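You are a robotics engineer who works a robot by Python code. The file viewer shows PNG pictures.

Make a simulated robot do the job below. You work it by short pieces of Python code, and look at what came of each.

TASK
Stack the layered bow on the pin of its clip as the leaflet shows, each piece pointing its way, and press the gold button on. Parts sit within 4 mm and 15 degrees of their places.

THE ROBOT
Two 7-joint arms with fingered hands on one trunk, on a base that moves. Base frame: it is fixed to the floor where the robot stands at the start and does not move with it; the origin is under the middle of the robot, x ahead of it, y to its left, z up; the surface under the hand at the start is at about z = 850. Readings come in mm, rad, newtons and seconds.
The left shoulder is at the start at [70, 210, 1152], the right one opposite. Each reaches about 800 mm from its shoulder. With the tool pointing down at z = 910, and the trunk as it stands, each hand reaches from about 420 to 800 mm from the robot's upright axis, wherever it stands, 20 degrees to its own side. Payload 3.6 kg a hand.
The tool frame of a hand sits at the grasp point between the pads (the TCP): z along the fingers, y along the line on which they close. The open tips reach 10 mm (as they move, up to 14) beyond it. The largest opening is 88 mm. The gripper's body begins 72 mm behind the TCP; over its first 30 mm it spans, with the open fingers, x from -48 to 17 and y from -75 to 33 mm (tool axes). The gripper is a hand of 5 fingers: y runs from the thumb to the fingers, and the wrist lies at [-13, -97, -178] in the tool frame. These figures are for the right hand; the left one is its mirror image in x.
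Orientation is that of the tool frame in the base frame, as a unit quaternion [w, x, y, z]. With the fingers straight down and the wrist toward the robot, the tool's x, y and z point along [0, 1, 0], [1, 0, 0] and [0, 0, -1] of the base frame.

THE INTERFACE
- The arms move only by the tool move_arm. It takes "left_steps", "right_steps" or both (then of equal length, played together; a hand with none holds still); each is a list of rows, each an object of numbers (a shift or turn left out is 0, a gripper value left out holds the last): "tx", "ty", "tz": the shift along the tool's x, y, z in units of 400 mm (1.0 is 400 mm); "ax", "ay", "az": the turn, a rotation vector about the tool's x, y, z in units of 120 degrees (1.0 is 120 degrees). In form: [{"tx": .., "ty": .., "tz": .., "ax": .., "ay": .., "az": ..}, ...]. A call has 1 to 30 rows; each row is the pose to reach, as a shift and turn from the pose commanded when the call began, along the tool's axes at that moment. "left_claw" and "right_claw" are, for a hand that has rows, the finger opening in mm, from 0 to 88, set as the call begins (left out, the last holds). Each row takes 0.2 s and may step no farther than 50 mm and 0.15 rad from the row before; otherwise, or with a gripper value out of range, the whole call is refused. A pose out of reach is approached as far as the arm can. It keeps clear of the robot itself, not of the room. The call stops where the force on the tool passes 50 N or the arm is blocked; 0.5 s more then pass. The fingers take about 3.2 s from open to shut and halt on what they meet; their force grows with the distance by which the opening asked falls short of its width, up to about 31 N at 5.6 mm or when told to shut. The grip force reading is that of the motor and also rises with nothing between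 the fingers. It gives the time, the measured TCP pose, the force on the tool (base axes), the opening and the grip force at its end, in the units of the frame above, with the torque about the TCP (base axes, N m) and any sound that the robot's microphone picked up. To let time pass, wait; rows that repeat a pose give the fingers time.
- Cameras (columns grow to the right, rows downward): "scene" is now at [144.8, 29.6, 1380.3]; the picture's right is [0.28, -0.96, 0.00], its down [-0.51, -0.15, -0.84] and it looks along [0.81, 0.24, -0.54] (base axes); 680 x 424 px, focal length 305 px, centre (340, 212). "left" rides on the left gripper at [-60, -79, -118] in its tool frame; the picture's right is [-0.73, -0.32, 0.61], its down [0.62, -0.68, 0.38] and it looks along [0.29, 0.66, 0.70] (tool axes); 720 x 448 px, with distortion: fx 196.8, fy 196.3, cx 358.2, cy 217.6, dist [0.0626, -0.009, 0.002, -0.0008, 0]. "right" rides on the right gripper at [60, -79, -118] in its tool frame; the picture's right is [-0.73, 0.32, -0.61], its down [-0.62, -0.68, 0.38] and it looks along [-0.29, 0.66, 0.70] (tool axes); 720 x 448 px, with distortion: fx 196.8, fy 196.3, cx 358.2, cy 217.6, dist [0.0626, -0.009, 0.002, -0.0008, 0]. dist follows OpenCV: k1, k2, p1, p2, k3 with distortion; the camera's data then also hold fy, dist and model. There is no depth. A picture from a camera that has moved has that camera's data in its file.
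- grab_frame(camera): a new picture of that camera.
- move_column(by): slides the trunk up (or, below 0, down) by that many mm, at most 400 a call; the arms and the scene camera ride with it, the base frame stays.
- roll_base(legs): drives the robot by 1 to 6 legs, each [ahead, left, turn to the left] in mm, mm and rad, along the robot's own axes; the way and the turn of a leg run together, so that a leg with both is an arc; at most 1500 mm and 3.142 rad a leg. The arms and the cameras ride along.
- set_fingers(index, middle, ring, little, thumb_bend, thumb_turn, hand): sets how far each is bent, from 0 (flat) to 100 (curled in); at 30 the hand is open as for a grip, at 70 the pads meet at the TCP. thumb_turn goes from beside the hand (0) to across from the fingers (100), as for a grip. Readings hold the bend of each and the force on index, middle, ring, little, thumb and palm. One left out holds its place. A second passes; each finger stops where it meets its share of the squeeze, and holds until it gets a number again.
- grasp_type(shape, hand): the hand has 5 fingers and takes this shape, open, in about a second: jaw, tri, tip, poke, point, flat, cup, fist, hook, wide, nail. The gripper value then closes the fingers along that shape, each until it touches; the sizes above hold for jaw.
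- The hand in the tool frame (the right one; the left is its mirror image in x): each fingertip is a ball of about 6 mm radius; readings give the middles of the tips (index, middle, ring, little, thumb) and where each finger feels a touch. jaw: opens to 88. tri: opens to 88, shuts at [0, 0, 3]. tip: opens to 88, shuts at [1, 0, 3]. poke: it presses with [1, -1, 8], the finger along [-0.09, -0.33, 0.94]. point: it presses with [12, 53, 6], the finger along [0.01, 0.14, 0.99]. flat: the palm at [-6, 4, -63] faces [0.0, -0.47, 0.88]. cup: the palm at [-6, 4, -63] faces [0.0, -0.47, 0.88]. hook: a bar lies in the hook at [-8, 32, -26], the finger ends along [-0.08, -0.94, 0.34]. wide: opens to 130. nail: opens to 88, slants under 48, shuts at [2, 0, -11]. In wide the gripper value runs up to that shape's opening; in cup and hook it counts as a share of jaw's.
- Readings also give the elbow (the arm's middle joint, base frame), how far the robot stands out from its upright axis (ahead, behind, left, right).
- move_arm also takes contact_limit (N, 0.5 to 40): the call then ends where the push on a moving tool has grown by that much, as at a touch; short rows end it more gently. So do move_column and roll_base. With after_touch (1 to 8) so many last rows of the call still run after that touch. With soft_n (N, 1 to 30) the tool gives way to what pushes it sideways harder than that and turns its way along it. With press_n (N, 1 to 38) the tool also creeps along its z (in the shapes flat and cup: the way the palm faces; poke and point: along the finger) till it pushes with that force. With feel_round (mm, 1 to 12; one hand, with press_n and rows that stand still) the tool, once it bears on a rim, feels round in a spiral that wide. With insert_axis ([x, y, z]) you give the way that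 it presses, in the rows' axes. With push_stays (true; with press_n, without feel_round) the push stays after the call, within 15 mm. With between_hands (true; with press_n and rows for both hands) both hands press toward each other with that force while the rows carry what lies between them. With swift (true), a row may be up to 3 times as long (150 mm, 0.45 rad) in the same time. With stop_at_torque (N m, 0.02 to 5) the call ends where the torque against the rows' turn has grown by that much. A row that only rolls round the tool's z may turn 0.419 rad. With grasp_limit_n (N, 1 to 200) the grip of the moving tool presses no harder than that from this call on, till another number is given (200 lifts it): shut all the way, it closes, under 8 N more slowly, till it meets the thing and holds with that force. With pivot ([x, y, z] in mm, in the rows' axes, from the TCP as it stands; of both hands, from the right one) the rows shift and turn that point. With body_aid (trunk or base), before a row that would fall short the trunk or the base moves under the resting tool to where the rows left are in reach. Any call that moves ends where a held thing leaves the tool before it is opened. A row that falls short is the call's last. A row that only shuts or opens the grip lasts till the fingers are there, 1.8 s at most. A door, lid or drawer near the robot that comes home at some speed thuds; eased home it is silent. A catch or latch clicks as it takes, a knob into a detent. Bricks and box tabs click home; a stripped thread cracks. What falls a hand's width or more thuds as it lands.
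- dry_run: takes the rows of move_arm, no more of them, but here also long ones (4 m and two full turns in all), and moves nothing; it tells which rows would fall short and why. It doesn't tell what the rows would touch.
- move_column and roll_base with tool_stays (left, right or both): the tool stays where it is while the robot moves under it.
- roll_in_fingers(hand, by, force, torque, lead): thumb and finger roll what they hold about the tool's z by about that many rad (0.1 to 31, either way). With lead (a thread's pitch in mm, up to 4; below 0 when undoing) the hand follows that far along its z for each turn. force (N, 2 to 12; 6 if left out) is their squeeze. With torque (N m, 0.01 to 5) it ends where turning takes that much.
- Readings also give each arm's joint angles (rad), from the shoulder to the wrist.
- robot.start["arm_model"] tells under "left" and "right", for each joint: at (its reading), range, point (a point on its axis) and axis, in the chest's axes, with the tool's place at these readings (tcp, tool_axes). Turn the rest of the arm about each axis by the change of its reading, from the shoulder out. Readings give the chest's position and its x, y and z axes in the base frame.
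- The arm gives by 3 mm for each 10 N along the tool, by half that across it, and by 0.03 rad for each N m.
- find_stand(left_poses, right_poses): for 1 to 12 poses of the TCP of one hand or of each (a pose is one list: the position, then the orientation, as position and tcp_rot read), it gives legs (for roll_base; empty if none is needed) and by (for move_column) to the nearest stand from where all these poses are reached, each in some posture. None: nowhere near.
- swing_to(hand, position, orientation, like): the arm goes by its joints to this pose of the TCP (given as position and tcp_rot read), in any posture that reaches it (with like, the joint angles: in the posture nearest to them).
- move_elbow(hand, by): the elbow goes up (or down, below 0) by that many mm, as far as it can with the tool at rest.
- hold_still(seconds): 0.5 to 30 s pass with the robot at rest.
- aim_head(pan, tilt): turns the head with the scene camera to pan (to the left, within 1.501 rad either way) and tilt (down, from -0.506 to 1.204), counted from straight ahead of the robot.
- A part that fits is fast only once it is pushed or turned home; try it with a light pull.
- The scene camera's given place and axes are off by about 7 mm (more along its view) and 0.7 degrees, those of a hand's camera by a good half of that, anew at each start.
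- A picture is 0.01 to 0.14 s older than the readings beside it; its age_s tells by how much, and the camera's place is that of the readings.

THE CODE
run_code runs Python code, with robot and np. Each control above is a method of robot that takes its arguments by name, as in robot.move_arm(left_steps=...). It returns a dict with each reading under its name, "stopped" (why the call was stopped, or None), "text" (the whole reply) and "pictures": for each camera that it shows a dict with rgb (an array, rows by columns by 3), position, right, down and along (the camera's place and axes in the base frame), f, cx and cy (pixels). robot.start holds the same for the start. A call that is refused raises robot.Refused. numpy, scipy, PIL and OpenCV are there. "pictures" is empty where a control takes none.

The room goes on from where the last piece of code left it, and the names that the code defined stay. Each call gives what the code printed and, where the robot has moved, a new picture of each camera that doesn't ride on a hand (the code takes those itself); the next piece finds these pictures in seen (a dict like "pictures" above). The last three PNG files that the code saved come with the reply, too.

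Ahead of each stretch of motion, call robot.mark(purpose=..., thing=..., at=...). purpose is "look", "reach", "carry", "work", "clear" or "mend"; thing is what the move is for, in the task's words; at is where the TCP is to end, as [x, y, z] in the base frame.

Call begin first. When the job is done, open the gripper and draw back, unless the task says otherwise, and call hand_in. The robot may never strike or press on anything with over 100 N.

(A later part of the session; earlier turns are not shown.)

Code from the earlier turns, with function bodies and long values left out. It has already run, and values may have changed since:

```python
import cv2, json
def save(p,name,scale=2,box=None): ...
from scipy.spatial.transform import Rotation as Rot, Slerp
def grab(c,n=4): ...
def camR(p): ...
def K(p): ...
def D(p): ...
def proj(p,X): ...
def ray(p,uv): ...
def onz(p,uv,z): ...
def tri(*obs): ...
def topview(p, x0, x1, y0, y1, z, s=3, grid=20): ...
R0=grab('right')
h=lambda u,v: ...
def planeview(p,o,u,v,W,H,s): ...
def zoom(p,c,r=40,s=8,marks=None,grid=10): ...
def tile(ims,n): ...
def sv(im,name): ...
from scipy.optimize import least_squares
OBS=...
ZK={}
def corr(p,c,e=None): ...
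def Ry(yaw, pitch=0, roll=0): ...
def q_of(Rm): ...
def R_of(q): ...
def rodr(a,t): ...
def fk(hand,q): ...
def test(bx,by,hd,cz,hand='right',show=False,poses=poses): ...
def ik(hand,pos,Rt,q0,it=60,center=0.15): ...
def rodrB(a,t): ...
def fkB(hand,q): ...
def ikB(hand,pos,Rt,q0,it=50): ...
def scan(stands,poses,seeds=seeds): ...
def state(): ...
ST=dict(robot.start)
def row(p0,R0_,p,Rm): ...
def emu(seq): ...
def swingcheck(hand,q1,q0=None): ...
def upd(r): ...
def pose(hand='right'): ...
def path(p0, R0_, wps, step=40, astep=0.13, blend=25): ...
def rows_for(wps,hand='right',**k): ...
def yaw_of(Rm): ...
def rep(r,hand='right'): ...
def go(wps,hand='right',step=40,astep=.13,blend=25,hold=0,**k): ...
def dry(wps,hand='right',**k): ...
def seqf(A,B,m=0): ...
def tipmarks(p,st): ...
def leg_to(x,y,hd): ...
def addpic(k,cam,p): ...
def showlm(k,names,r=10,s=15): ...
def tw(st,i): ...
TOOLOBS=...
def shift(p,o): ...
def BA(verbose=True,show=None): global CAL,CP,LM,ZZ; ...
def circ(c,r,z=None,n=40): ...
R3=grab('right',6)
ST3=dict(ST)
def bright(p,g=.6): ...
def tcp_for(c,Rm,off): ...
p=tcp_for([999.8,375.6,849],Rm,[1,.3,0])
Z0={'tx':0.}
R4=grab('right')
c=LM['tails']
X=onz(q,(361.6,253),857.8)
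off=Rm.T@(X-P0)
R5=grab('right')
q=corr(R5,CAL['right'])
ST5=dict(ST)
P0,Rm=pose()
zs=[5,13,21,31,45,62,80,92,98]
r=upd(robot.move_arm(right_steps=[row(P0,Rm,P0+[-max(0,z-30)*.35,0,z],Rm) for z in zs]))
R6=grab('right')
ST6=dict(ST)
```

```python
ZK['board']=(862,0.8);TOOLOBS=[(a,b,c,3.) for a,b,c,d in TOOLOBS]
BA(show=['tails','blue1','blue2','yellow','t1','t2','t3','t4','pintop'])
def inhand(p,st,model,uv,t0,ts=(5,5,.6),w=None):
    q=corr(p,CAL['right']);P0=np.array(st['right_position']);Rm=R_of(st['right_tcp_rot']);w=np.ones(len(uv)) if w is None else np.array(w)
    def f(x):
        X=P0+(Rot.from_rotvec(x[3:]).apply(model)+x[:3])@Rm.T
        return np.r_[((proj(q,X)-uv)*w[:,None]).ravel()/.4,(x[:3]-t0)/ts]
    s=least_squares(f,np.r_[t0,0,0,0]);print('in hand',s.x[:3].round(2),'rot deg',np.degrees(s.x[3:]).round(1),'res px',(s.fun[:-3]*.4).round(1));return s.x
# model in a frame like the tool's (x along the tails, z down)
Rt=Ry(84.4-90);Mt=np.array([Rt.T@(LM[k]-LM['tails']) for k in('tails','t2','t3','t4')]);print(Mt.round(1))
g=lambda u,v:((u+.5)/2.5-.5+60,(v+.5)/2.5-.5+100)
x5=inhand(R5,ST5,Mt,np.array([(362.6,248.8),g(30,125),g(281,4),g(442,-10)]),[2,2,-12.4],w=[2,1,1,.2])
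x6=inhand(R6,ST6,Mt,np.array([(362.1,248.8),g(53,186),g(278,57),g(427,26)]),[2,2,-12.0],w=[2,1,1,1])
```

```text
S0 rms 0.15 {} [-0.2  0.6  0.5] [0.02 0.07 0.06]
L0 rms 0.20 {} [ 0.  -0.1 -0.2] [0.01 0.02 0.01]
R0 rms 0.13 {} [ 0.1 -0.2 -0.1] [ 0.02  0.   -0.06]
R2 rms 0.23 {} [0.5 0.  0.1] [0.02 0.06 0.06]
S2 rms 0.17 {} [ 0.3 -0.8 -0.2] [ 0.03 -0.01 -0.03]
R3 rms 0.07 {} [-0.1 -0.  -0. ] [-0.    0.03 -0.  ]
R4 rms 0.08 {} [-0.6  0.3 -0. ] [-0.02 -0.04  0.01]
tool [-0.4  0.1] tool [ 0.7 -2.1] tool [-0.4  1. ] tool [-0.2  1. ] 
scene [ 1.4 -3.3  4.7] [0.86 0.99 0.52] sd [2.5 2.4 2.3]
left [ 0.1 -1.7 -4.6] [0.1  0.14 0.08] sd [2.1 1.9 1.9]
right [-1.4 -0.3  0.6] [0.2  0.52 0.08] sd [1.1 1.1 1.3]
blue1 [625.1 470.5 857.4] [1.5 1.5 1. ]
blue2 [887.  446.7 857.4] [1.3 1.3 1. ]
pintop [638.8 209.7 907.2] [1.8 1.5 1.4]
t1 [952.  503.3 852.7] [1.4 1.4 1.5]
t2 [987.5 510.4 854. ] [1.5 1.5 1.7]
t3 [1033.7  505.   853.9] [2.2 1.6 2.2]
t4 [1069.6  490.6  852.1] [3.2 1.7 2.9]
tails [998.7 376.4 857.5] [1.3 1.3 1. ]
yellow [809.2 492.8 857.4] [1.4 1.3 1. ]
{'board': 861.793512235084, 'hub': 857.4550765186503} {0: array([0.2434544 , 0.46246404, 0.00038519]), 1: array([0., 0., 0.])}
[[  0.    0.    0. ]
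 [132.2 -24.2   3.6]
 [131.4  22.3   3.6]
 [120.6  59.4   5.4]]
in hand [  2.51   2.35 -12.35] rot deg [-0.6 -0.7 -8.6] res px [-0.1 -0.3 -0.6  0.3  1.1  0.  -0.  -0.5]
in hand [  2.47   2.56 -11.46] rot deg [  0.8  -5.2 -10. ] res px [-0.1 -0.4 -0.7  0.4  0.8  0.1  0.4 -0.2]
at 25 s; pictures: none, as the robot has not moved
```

```python
lg=leg_to(52,265,np.degrees(ST['robot x, y, heading'][2]));lg[2]=0.
r=upd(robot.roll_base(legs=[lg]));rep(r);print(r['robot x, y, heading'])
w=[([682,246,936],Ry(60))]
dry(w+[([640,207,915],Ry(78,0,5)),([640,207,860],Ry(78,0,0))])
r=go(w,step=36,astep=.14)
R7=grab('right',6);ST7=dict(ST);S7=grab('scene');save(R7,'a.png')
```

```text
t 26.9 stop None | p [847.3 377.9 941.8] yaw -6.3 z [ 0.001  0.001 -1.   ] F [0.5, -0.4, 0.3] w 16.7 gf 5.0 ff [4.3, 0.0, 0.0, 0.0, 4.3, 0.0] 
  q [0.499, 1.529, -0.552, 1.377, 0.946, -1.232, 1.206] el [561.9, 152.0, 1137.2] chest [49.0, 269.9, 1151.1]
   {'right_touch': [[3.8, 9.7, -10.0], None, None, None, [1.5, -11.4, -11.1]]}
[48.1, 270.7, 1.145]
15 every row is in reach
t 29.6 stop None | p [682.9 246.4 935. ] yaw 59.9 z [-0.001  0.002 -1.   ] F [-0.4, 0.4, 0.1] w 16.6 gf 5.0 ff [4.3, 0.0, 0.1, 0.1, 4.3, 0.0] 
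  q [1.126, 2.286, -1.576, 1.929, 2.077, -0.552, -0.534] el [428.2, -5.2, 1228.4] chest [48.0, 269.4, 1151.7]
   {'right_touch': [[3.0, 9.8, -10.6], None, None, None, [0.4, -12.4, -10.8]], "right joints allow a turn about the tool's z of": [0.175, -1.222]}
at 30 s; pictures: scene, a.png
```

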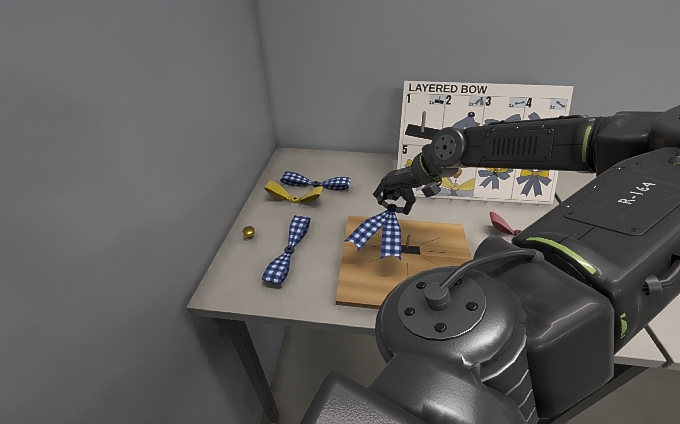

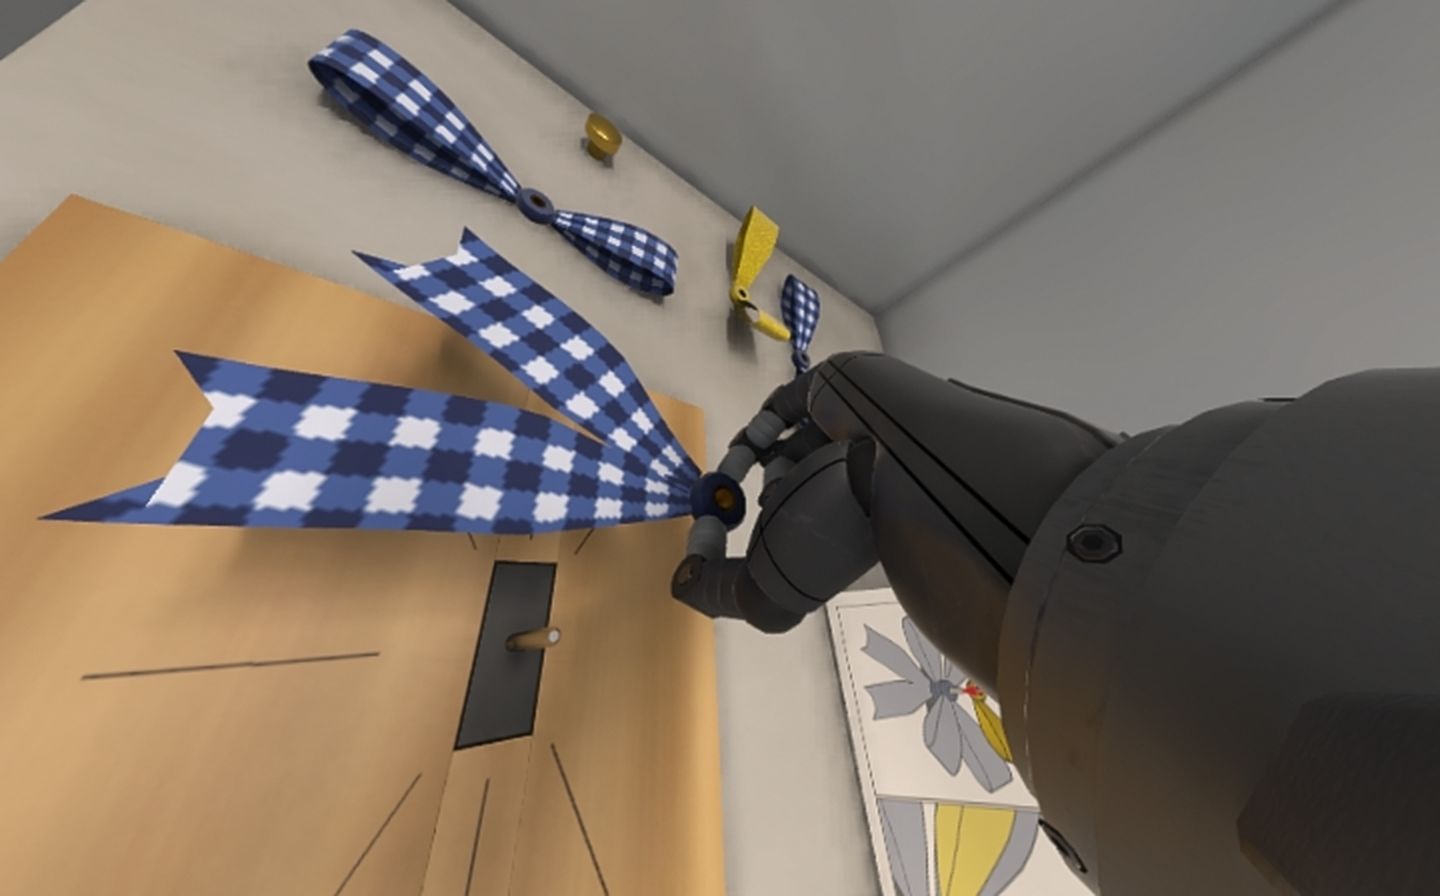

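```python
addpic('R7','right',R7);addpic('S7','scene',S7);CUR=2
sv(tile(showlm('R7',['pintop','blue1','yellow','blue2','bBL','bFL','lBL'],10,18)+showlm('S7',['pintop','yellow','blue2','blue1','bBL','bFL','bBR','lBL'],10,18),4),'a.png')
sv(np.hstack([zoom(bright(R7,.8),(266,319),22,16),zoom(bright(R7),(358,250),22,16)]),'b.png')
sv(tile([zoom(R7,h(*a),10,18,grid=5) for a in[(38,518),(173,350),(351,251),(466,227)]]+[zoom(bright(R7,.8),h(603,137),18,10,grid=5),zoom(S7,(249,232),10,18,grid=5),zoom(bright(S7),(393,205),20,9)],4),'c.png')
```

```text
R7 pintop [278.2 320.2]
R7 blue1 [270.1 101.7]
R7 yellow [372.1 147.4]
R7 blue2 [402.7 179.4]
R7 bBL [352.6 205. ]
R7 bFL [36.8 99.5]
R7 lBL [413.6 297.8]
S7 pintop [408.5 234.1]
S7 yellow [294.4 197.3]
S7 blue2 [315.2 181.7]
S7 blue1 [288.8 247.7]
S7 bBL [347.5 214.6]
S7 bFL [335.2 299.8]
S7 bBR [461.7 223.8]
S7 lBL [394.5 194.2]
at 30 s; pictures: a.png, b.png, c.png
```

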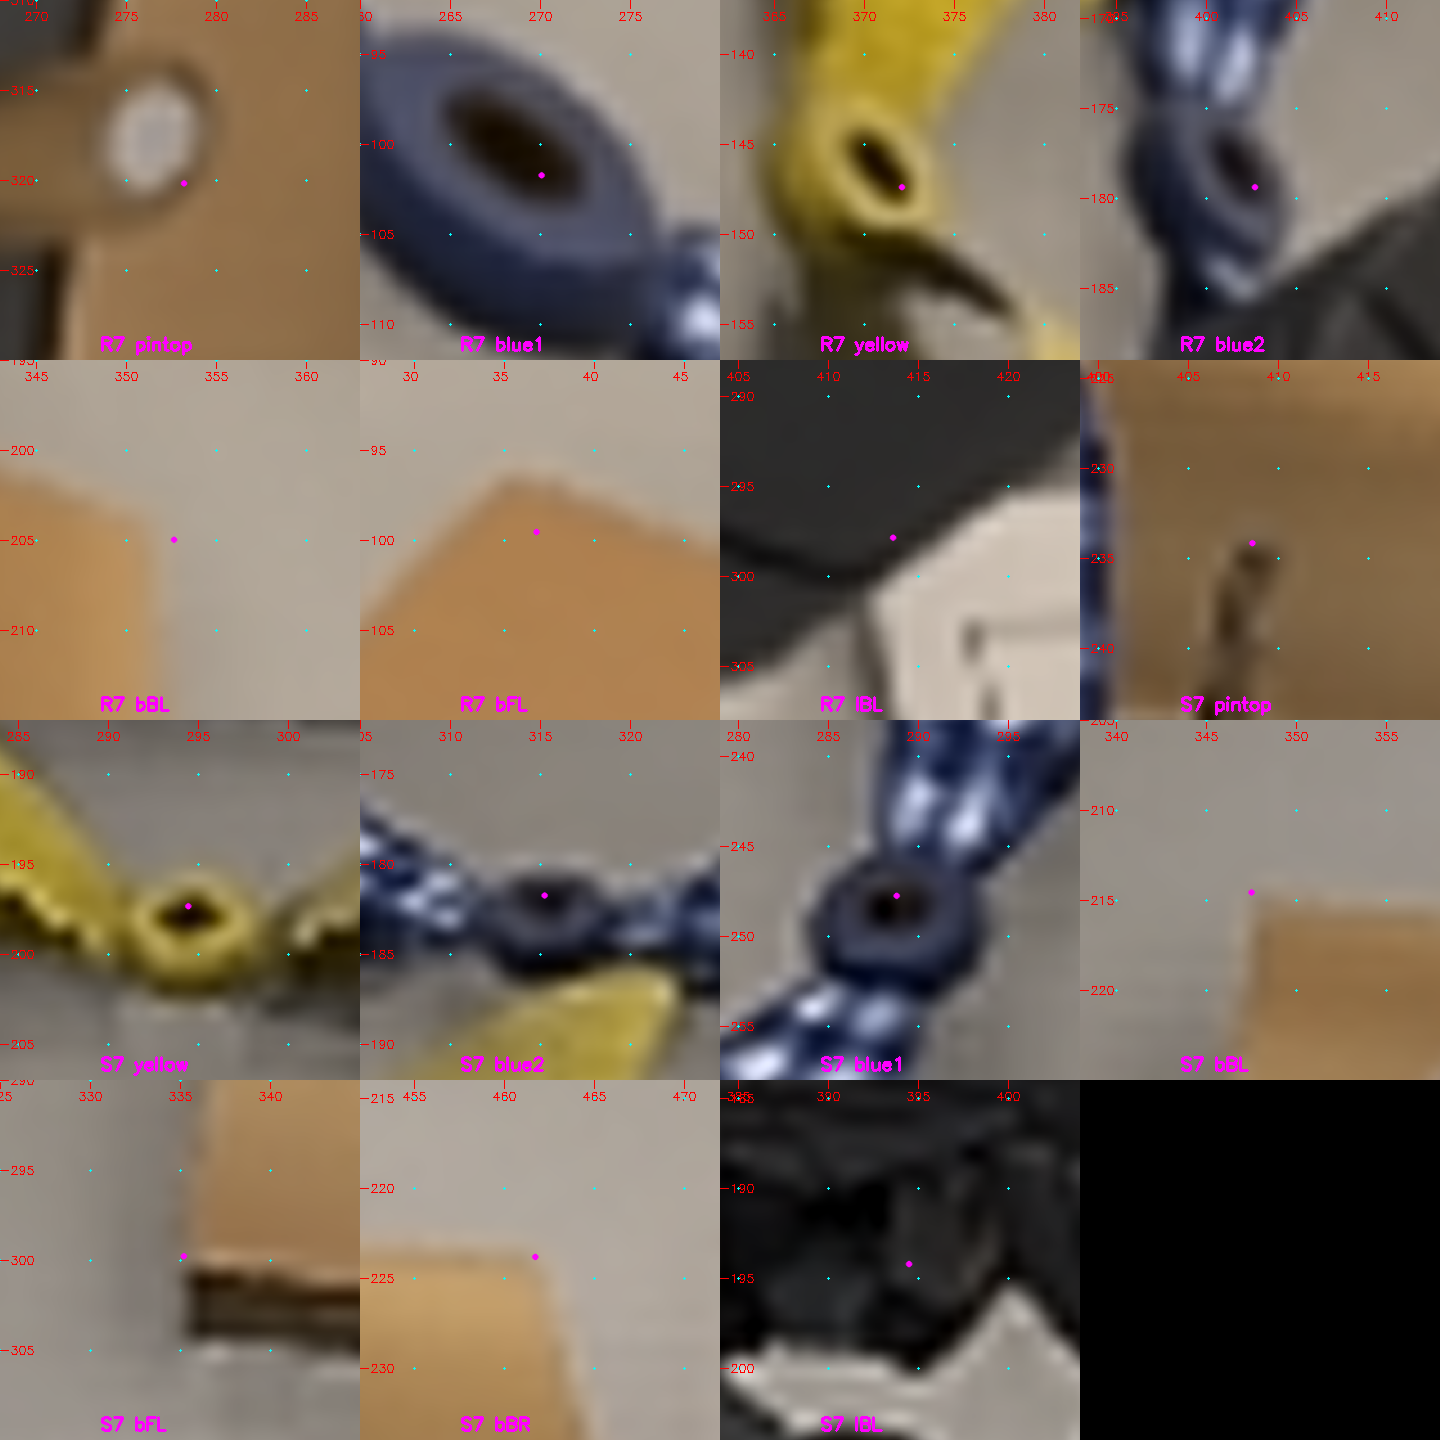

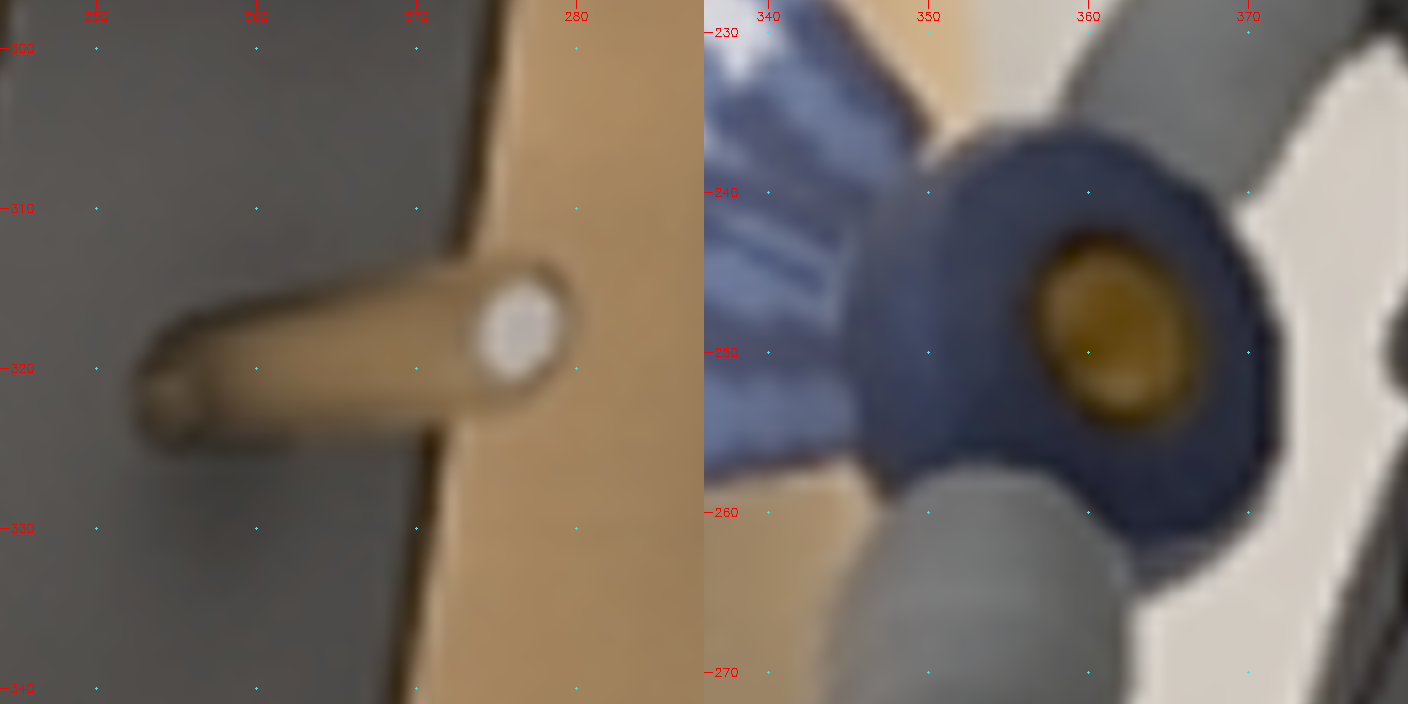

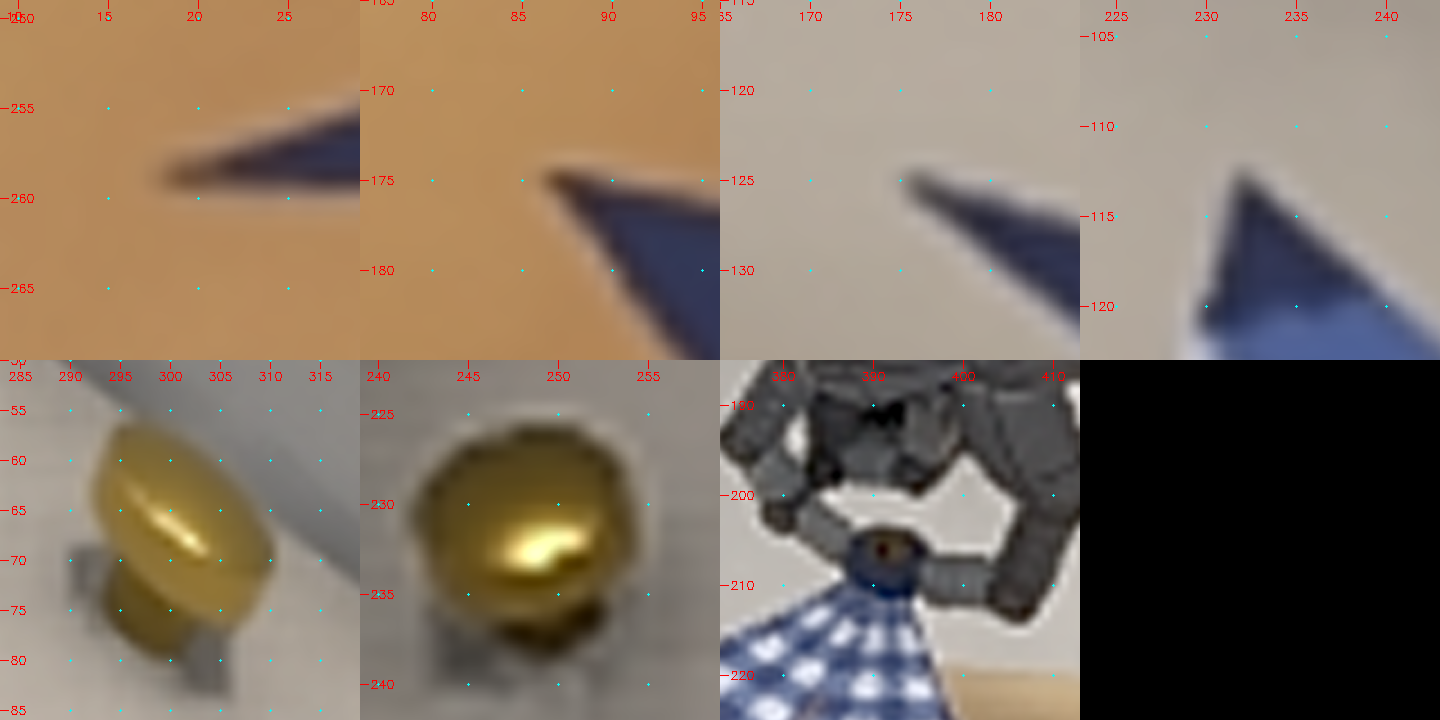

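```python
OBS['R7']=dict(pintop=(276.4,317.7),blue1=(268.5,100.2),yellow=(370.8,146.3),blue2=(401.6,178.2),bBL=(351.5,203.7),bFL=(35.4,96.2))
OBS['S7']=dict(pintop=(408.7,234.8),yellow=(294.4,197.8),blue2=(315.1,182.0),blue1=(288.8,248.4),bBL=(347.6,215.0),bFL=(335.0,300.2),bBR=(462.0,223.7))
BA(show=['blue1','blue2','yellow','pintop','bFL','bFR','bBL','bBR'])
q=corr(R7,CAL['right'])
print('pin from R7',onz(q,(276.4,317.7),LM['pintop'][2]),'base',[onz(q,(255.7,321.2),z).round(1) for z in(862,864,866)])
print('pin dia',np.linalg.norm(onz(q,(270,313.5),897)-onz(q,(270.5,324),897)),'top dia',np.linalg.norm(onz(q,(277,314.5),907)-onz(q,(276,320.9),907)))
a,b=onz(q,h(379,654),862),onz(q,h(82,678),862);print('tail line',a,b,np.degrees(np.arctan2(*(b-a)[[1,0]])))
Mt=np.array([Rt.T@(LM[k]-LM['tails']) for k in('tails','t1','t2','t3','t4')]);print(Mt.round(1))
x7=inhand(R7,ST7,Mt,np.array([(361.8,248.7),(17.5,259.2),(86.0,174.4),(175.2,124.8),(232.0,112.5)]),[2,2,-12.0],ts=(5,5,2),w=[2,.5,1,1,1])
print(tri((CP['R7'],(361.8,248.7)),(CP['S7'],(391.7,206.0))),ST7['right_position'])
sv(topview(CP['R7'],530,750,100,320,862,s=4.5),'a.png')
```

```text
S0 rms 0.17 {} [-0.   0.7  0.2] [0.02 0.09 0.04]
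L0 rms 0.22 {} [ 0.  -0.1 -0.2] [0.01 0.02 0.01]
R0 rms 0.14 {} [ 0.1 -0.3 -0.2] [ 0.01 -0.04 -0.04]
R2 rms 0.24 {} [0.4 0.  0.2] [0.03 0.04 0.06]
S2 rms 0.15 {} [ 0.2 -0.8  0.1] [ 0.02  0.03 -0.03]
R3 rms 0.07 {} [-0.1 -0.  -0. ] [-0.    0.03 -0.  ]
R4 rms 0.08 {} [-0.6  0.3 -0. ] [-0.02 -0.04  0.01]
R7 rms 0.13 {} [ 0.1  0.1 -0.1] [ 0.    0.06 -0.01]
S7 rms 0.09 {} [-0.1 -0.1 -0. ] [ 0.   -0.06  0.02]
tool [-0.3  0. ] tool [ 0.9 -2.6] tool [-0.4  0.9] tool [-0.2  0.9] 
scene [ 1.2 -3.8  4.7] [0.81 0.95 0.54] sd [2.2 2.1 2.2]
left [ 0.  -1.3 -4.7] [0.1  0.16 0.07] sd [2.  1.8 1.9]
right [-1.6 -0.2  0.2] [0.2  0.55 0.04] sd [0.9 1.  1.2]
bBL [742.9 346.6 861.8] [1.4 1.3 0.8]
bBR [731.7  67.5 861.9] [1.8 1.5 0.8]
bFL [494.8 355.9 861.9] [1.3 1.3 0.8]
bFR [483.4  77.8 861.7] [1.5 1.4 0.8]
blue1 [623.3 471.8 857.5] [1.4 1.4 0.9]
blue2 [885.1 448.6 857.5] [1.6 1.6 0.9]
pintop [637.6 210.9 907.1] [1.3 1.2 1.3]
yellow [807.3 494.4 857.5] [1.6 1.6 0.9]
{'board': 861.8285002044972, 'hub': 857.5139274408732} {0: array([-0.12346415,  0.9097014 ,  0.00172219]), 1: array([-0.78494436,  0.42845983,  0.00147033]), 2: array([0., 0., 0.])}
pin from R7 [637.41429185 210.90780822 907.10520497] base [array([636.7, 210.8, 862. ]), array([636.2, 210.8, 864. ]), array([635.7, 210.8, 866. ])]
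pin dia 6.310833170485129 top dia 3.5440849749446057
tail line [597.35556688 212.42174966 862.        ] [542.71952633 214.9813093  862.        ] 177.31779939382653
[[  0.    0.    0. ]
 [121.6 -59.1   4.8]
 [132.2 -24.5   3.6]
 [131.4  22.    3.6]
 [120.7  59.2   5.4]]
in hand [  3.     2.04 -10.55] rot deg [ 1.5 -6.  -9.4] res px [-0.1 -0.3  0.1  0.4 -0.3 -0.1 -0.1 -0.   0.9  0.2]
(array([680.5, 249.1, 947.6]), array([0.5, 0.5])) [682.9, 246.4, 935.0]
at 30 s; pictures: a.png
```

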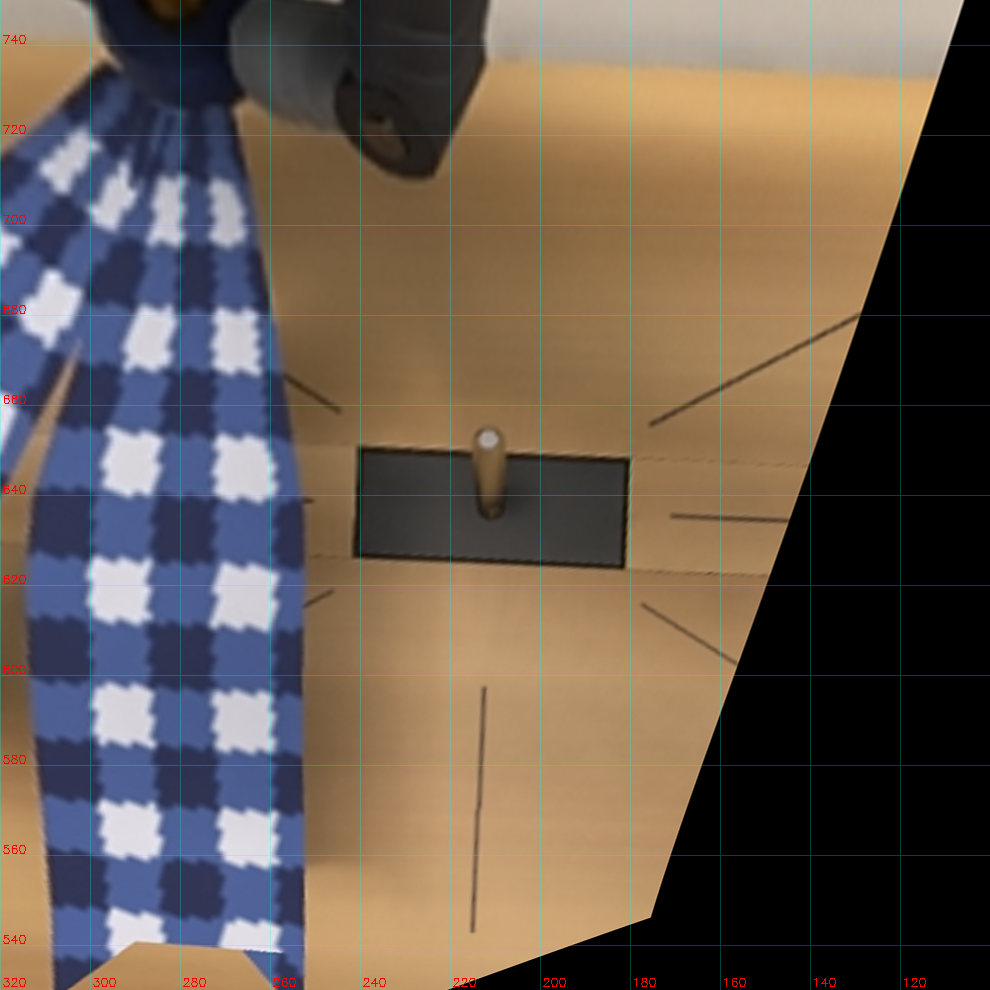

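```python
cs=[];Rs=[]
for p,st in ((R3,ST3),(R0,robot.start)):
    Rm=R_of(st['right_tcp_rot']);cs.append(Rm.T@(p['position']-st['right_position']));Rs.append(Rm.T@camR(p))
print(cs,np.degrees(Rot.from_matrix(Rs[0].T@Rs[1]).as_rotvec()))
Cc=np.mean(cs,0);Rc_=Rot.from_matrix(Rs).mean().as_matrix()
def stof(p):
    Rm=camR(p)@Rc_.T;st=dict(ST);st['right_position']=(p['position']-Rm@Cc).round(2).tolist();st['right_tcp_rot']=q_of(Rm);return st
def look(n=5):
    p=grab('right',n);st=stof(p);ST.update(st);P0,Rm=pose();print('settled',P0,'yaw %.1f'%yaw_of(Rm),Rm[:,2].round(3));return p
def intool(p,uv,z):
    st=stof(p);q=corr(p,CAL['right']);Rm=R_of(st['right_tcp_rot']);o=Rm.T@(q['position']-st['right_position']);d=Rm.T@ray(q,uv);return o+d*(z-o[2])/d[2]
_=look(1)
x5=inhand(R5,stof(R5),Mt[[0,2,3]],np.array([(362.6,248.8),g(30,125),g(281,4)]),[2,2,stof(R5)['right_position'][2]-857.5],w=[2,1,1])
x7=inhand(R7,stof(R7),Mt,np.array([(361.8,248.7),(17.5,259.2),(86.0,174.4),(175.2,124.8),(232.0,112.5)]),[2,2,x5[2]+.4],ts=(5,5,.4),w=[3,.3,.5,.5,.5])
PIN=np.array([637.4,210.9,907.1])
def tool_for(xh,center,yaw_obj,hb=7.5):
    # center: where the middle of the eyelet's underside is to be
    Ro=Ry(yaw_obj);Rm=Ro@Rot.from_rotvec(xh[3:]).as_matrix().T
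    return np.array(center)+[0,0,hb]-Rm@xh[:3],Rm
p,Rm=tool_for(x7,PIN+[0,0,7],87.4);print(p,yaw_of(Rm),Rm[:,2])
w=[(p+[3,2,6],Rm),(p,Rm)];dry(w+[(p-[0,0,52],Rm)])
r=go(w,step=22,astep=.1,blend=8,hold=1)
R8=look();S8=grab('scene');q=corr(R8,CAL['right'])
def pinmarks(q,P=None):
    P=PIN if P is None else P
    return [(proj(q,circ(P,1.8)),(255,0,255)),(proj(q,circ(P,3,885)),(255,0,255)),(proj(q,circ(P,3,862)),(255,0,255))]
sv(np.hstack([zoom(bright(R8),(338,255),36,10),zoom(bright(R8),(338,255),36,10,pinmarks(q))]),'a.png')
sv(zoom(bright(S8),(408,232),25,14),'b.png')
```

```text
[array([  60.26766787,  -79.07557128, -119.44371995]), array([  60.63507916,  -79.23507916, -116.69806942])] [-0.17348482 -0.2043985   0.17635902]
settled [683.31 246.67 935.21] yaw 60.0 [ 0.001  0.001 -1.   ]
in hand [  3.66   0.47 -12.34] rot deg [-0.4 -0.4 -8.5] res px [-0.2 -0.3 -0.6  0.4  1.1 -0.1]
in hand [  3.91   0.44 -11.82] rot deg [ 0.4 -6.9 -8.8] res px [-0.  -0.1 -0.1  0.  -0.2  0.1 -0.1  0.1  0.7 -0. ]
[639.71005747 209.9528263  909.39312615] 78.635392572651 [-0.11913767  0.02138235 -0.99264748]
7 every row is in reach
t 31.6 stop None | p [638.  208.3 909.9] yaw 78.8 z [-0.122  0.024 -0.992] F [-1.1, 0.3, 0.6] w 16.6 gf 5.1 ff [4.1, 0.1, 0.0, 0.0, 4.4, 0.0] 
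  q [1.395, 2.328, -1.758, 1.808, 2.279, -0.925, -1.052] el [411.9, -25.2, 1176.9] chest [48.0, 269.2, 1151.7]
   {'right_touch': [[3.1, 9.8, -10.2], None, None, None, [1.2, -11.5, -10.6]], "right joints allow a turn about the tool's z of": [0.698, -0.873]}
settled [639.58 210.37 909.09] yaw 78.8 [-0.121  0.025 -0.992]
at 32 s; pictures: scene, a.png, b.png
```

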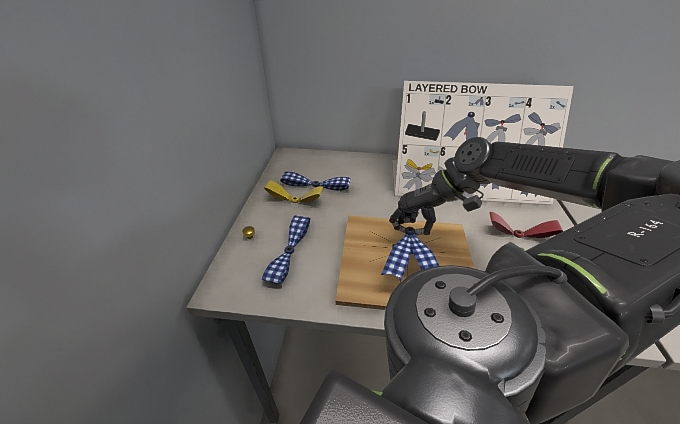

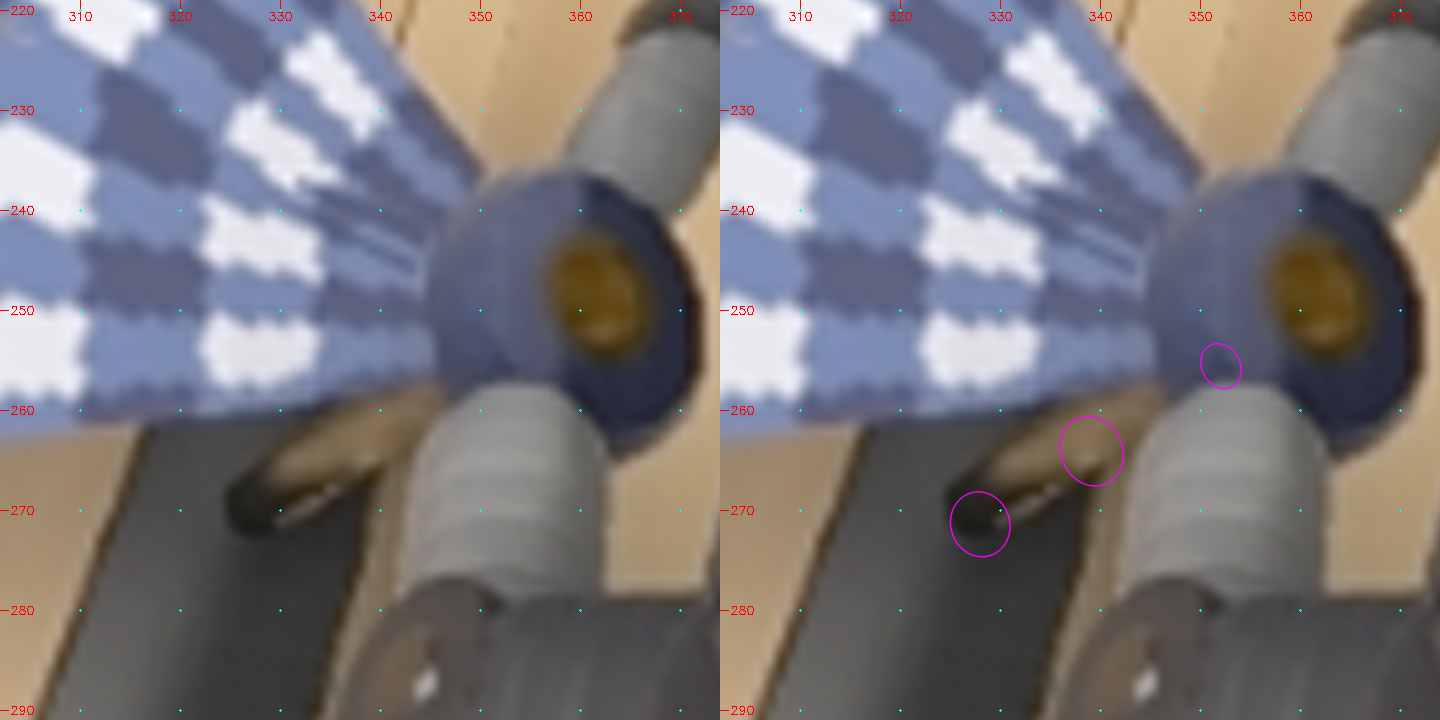

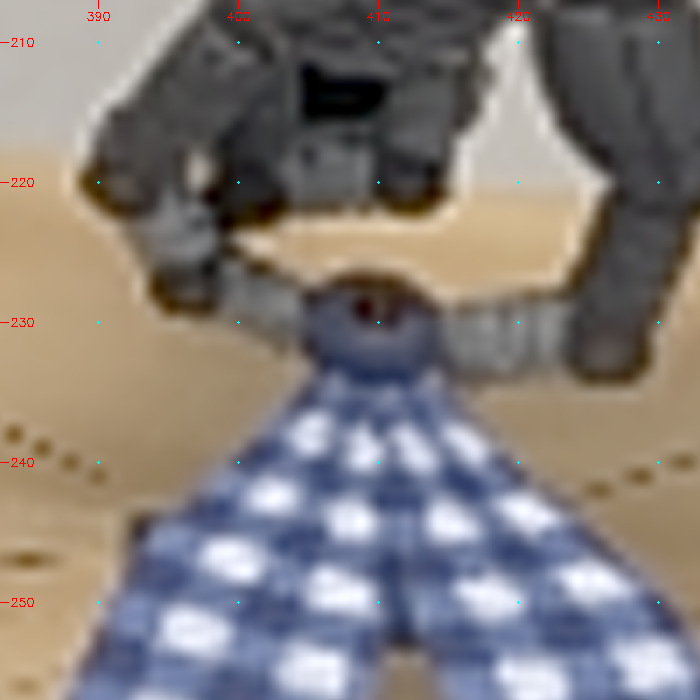

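```python
def pinfit(p,uvs_lat,base=None):
    q=corr(p,CAL['right'])
    def f(x):
        r=[]
        a,b=proj(q,[[x[0],x[1],862],[x[0],x[1],907]]);n=np.array([-(b-a)[1],(b-a)[0]]);n/=np.linalg.norm(n)
        for uv in uvs_lat: r.append((np.array(uv)-a)@n/.3)
        if base is not None: r+=list((proj(q,[x[0],x[1],base[1]])[0]-base[0])/.5)
        return np.r_[r,(x-PIN[:2])/3]
    return np.r_[least_squares(f,PIN[:2]).x,PIN[2]]
Pn=pinfit(R8,[(338.2,262.3)],((327.2,269.6),862));print('pin',Pn)
P0,Rm=pose();hub=P0+Rm@intool(R8,(361.8,248.7),-11.8);print('hub top',hub,'-> shift',Pn[:2]-hub[:2])
qs=corr(S8,CAL['scene']);print(S7['position'],S8['position'])
print('scene: hub',onz(qs,(409.7,228.9),hub[2]),'pin',onz(corr(S7,CAL['scene']),(408.7,234.8),907.1))
sv(np.hstack([zoom(bright(R8),(336,264),16,22),zoom(bright(R8),(336,264),16,22,pinmarks(q,Pn))]),'a.png')
addpic('R8','right',R8);addpic('S8','scene',S8);save(R8,'c.png')
sv(tile(showlm('R8',['blue1','bBL','bFL','yellow'],10,18)+showlm('S8',['pintop','blue1','bBL','bBR'],10,18),4),'b.png')
```

```text
pin [636.25439069 212.14523789 907.1       ]
hub top [637.3027919  211.24489156 921.28149232] -> shift [-1.0484012   0.90034633]
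[ 158.6  322.9 1365.1] [ 158.5  322.8 1365.1]
scene: hub [640.06135165 209.82837267 921.28149232] pin [636.81063333 210.19811583 907.1       ]
R8 blue1 [357.  127.2]
R8 bBL [411.3 211.2]
R8 bFL [245.2 107.2]
R8 yellow [432.5 172.5]
S8 pintop [408.3 234.5]
S8 blue1 [288.3 248.2]
S8 bBL [347.1 214.9]
S8 bBR [461.4 223.8]
at 32 s; pictures: a.png, c.png, b.png
```

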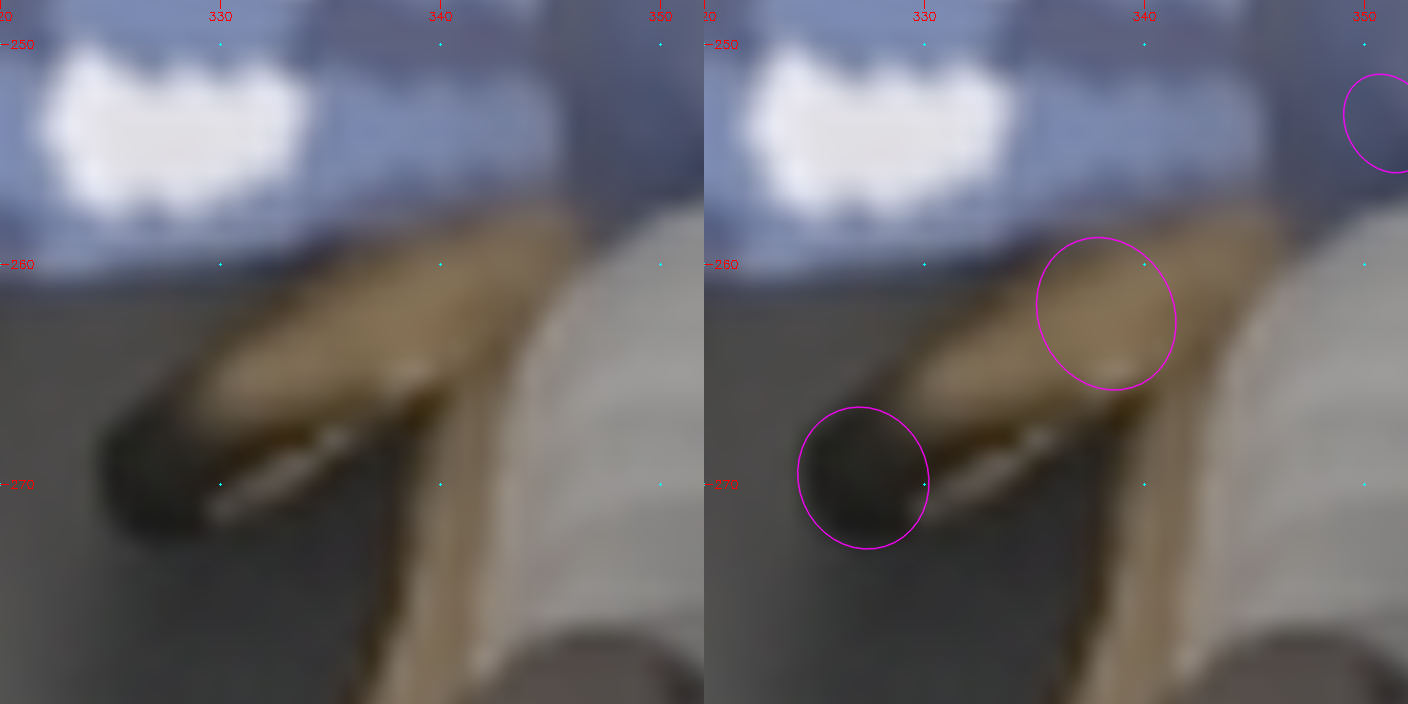

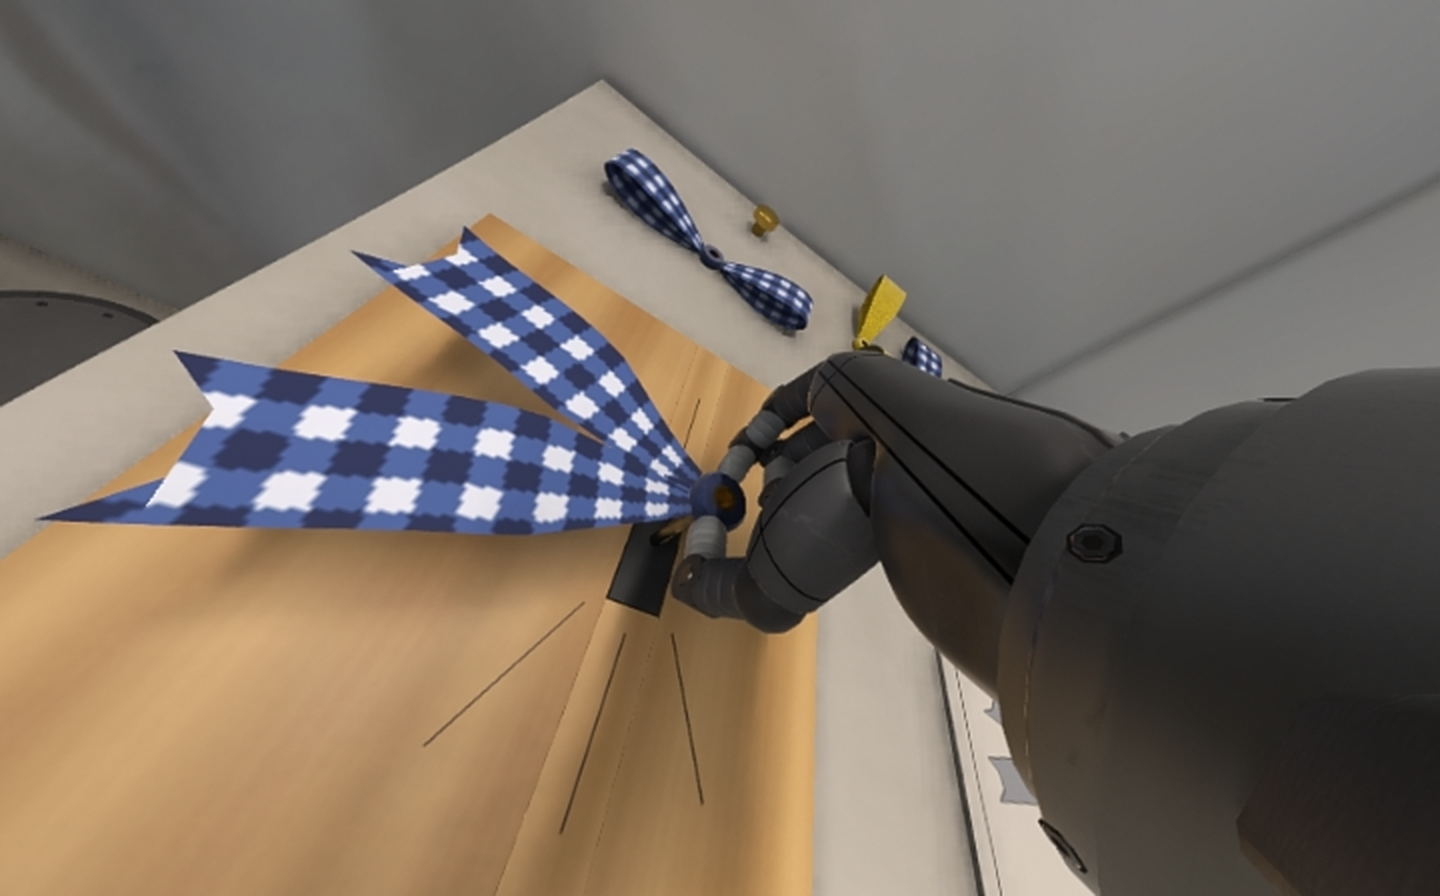

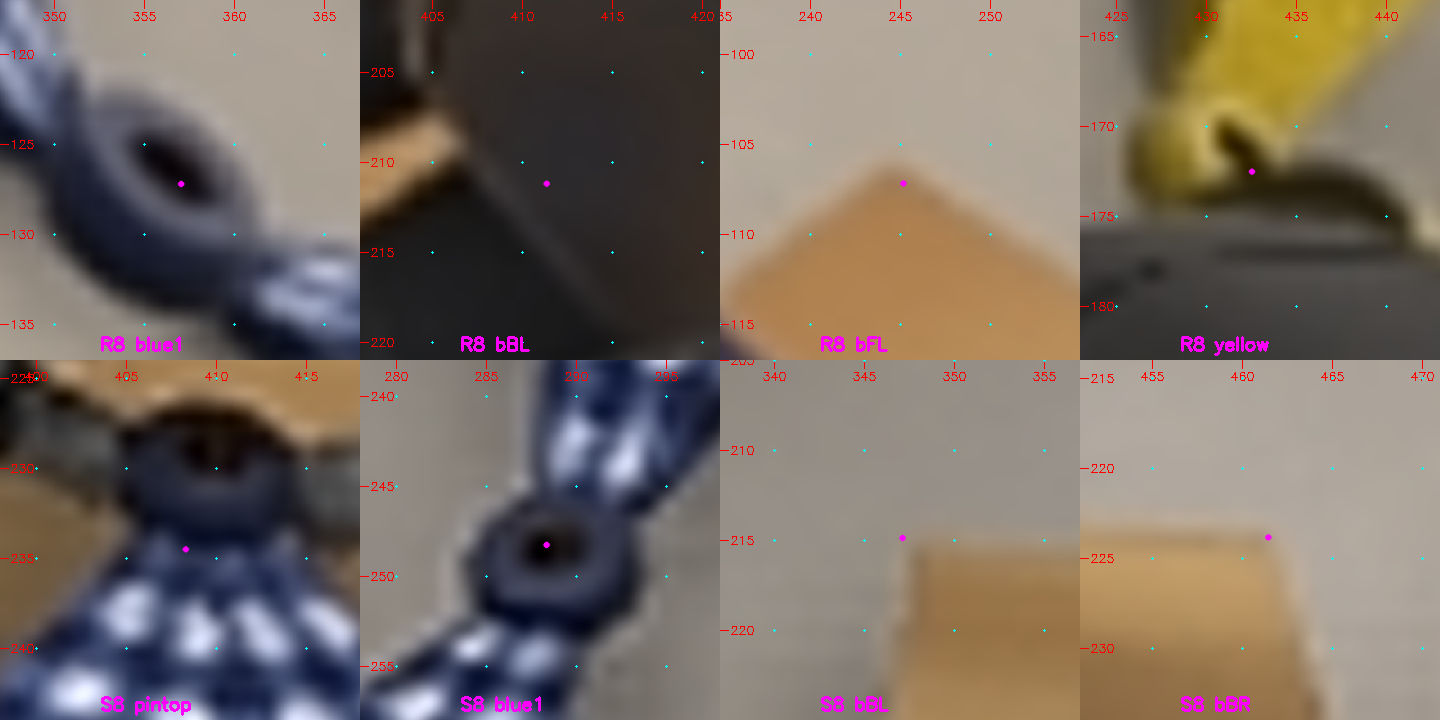

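```python
def descend(dxy,zs,lim=2,**k):
    P0,Rm=pose();rows=[row(P0,Rm,P0+[dxy[0],dxy[1],-z],Rm) for z in zs]
    r=upd(robot.move_arm(right_steps=rows,contact_limit=lim,**k));rep(r);return r
r=descend([-1.5,.5],[2,4,5,6,7,8,9,10,11,12.5,14.5,17,20])
R9=look();S9=grab('scene');q=corr(R9,CAL['right'])
sv(np.hstack([zoom(bright(R9),(350,252),30,12),zoom(bright(S9),(408,236),24,15)]),'a.png')
```

```text
t 34.7 stop None | p [637.1 212.1 891.6] yaw 78.8 z [-0.122  0.024 -0.992] F [-0.5, 0.2, 0.4] w 16.6 gf 5.6 ff [4.2, 0.1, 0.0, 0.0, 4.5, 0.1] 
  q [1.419, 2.313, -1.822, 1.803, 2.271, -0.885, -1.075] el [413.4, -25.5, 1172.1] chest [48.0, 269.2, 1151.7]
   {'right_touch': [[2.7, 9.8, -9.8], None, None, None, [1.1, -12.1, -11.1]], "right joints allow a turn about the tool's z of": [0.698, -0.873]}
settled [637.66 210.03 890.75] yaw 78.9 [-0.122  0.024 -0.992]
at 35 s; pictures: scene, a.png
```

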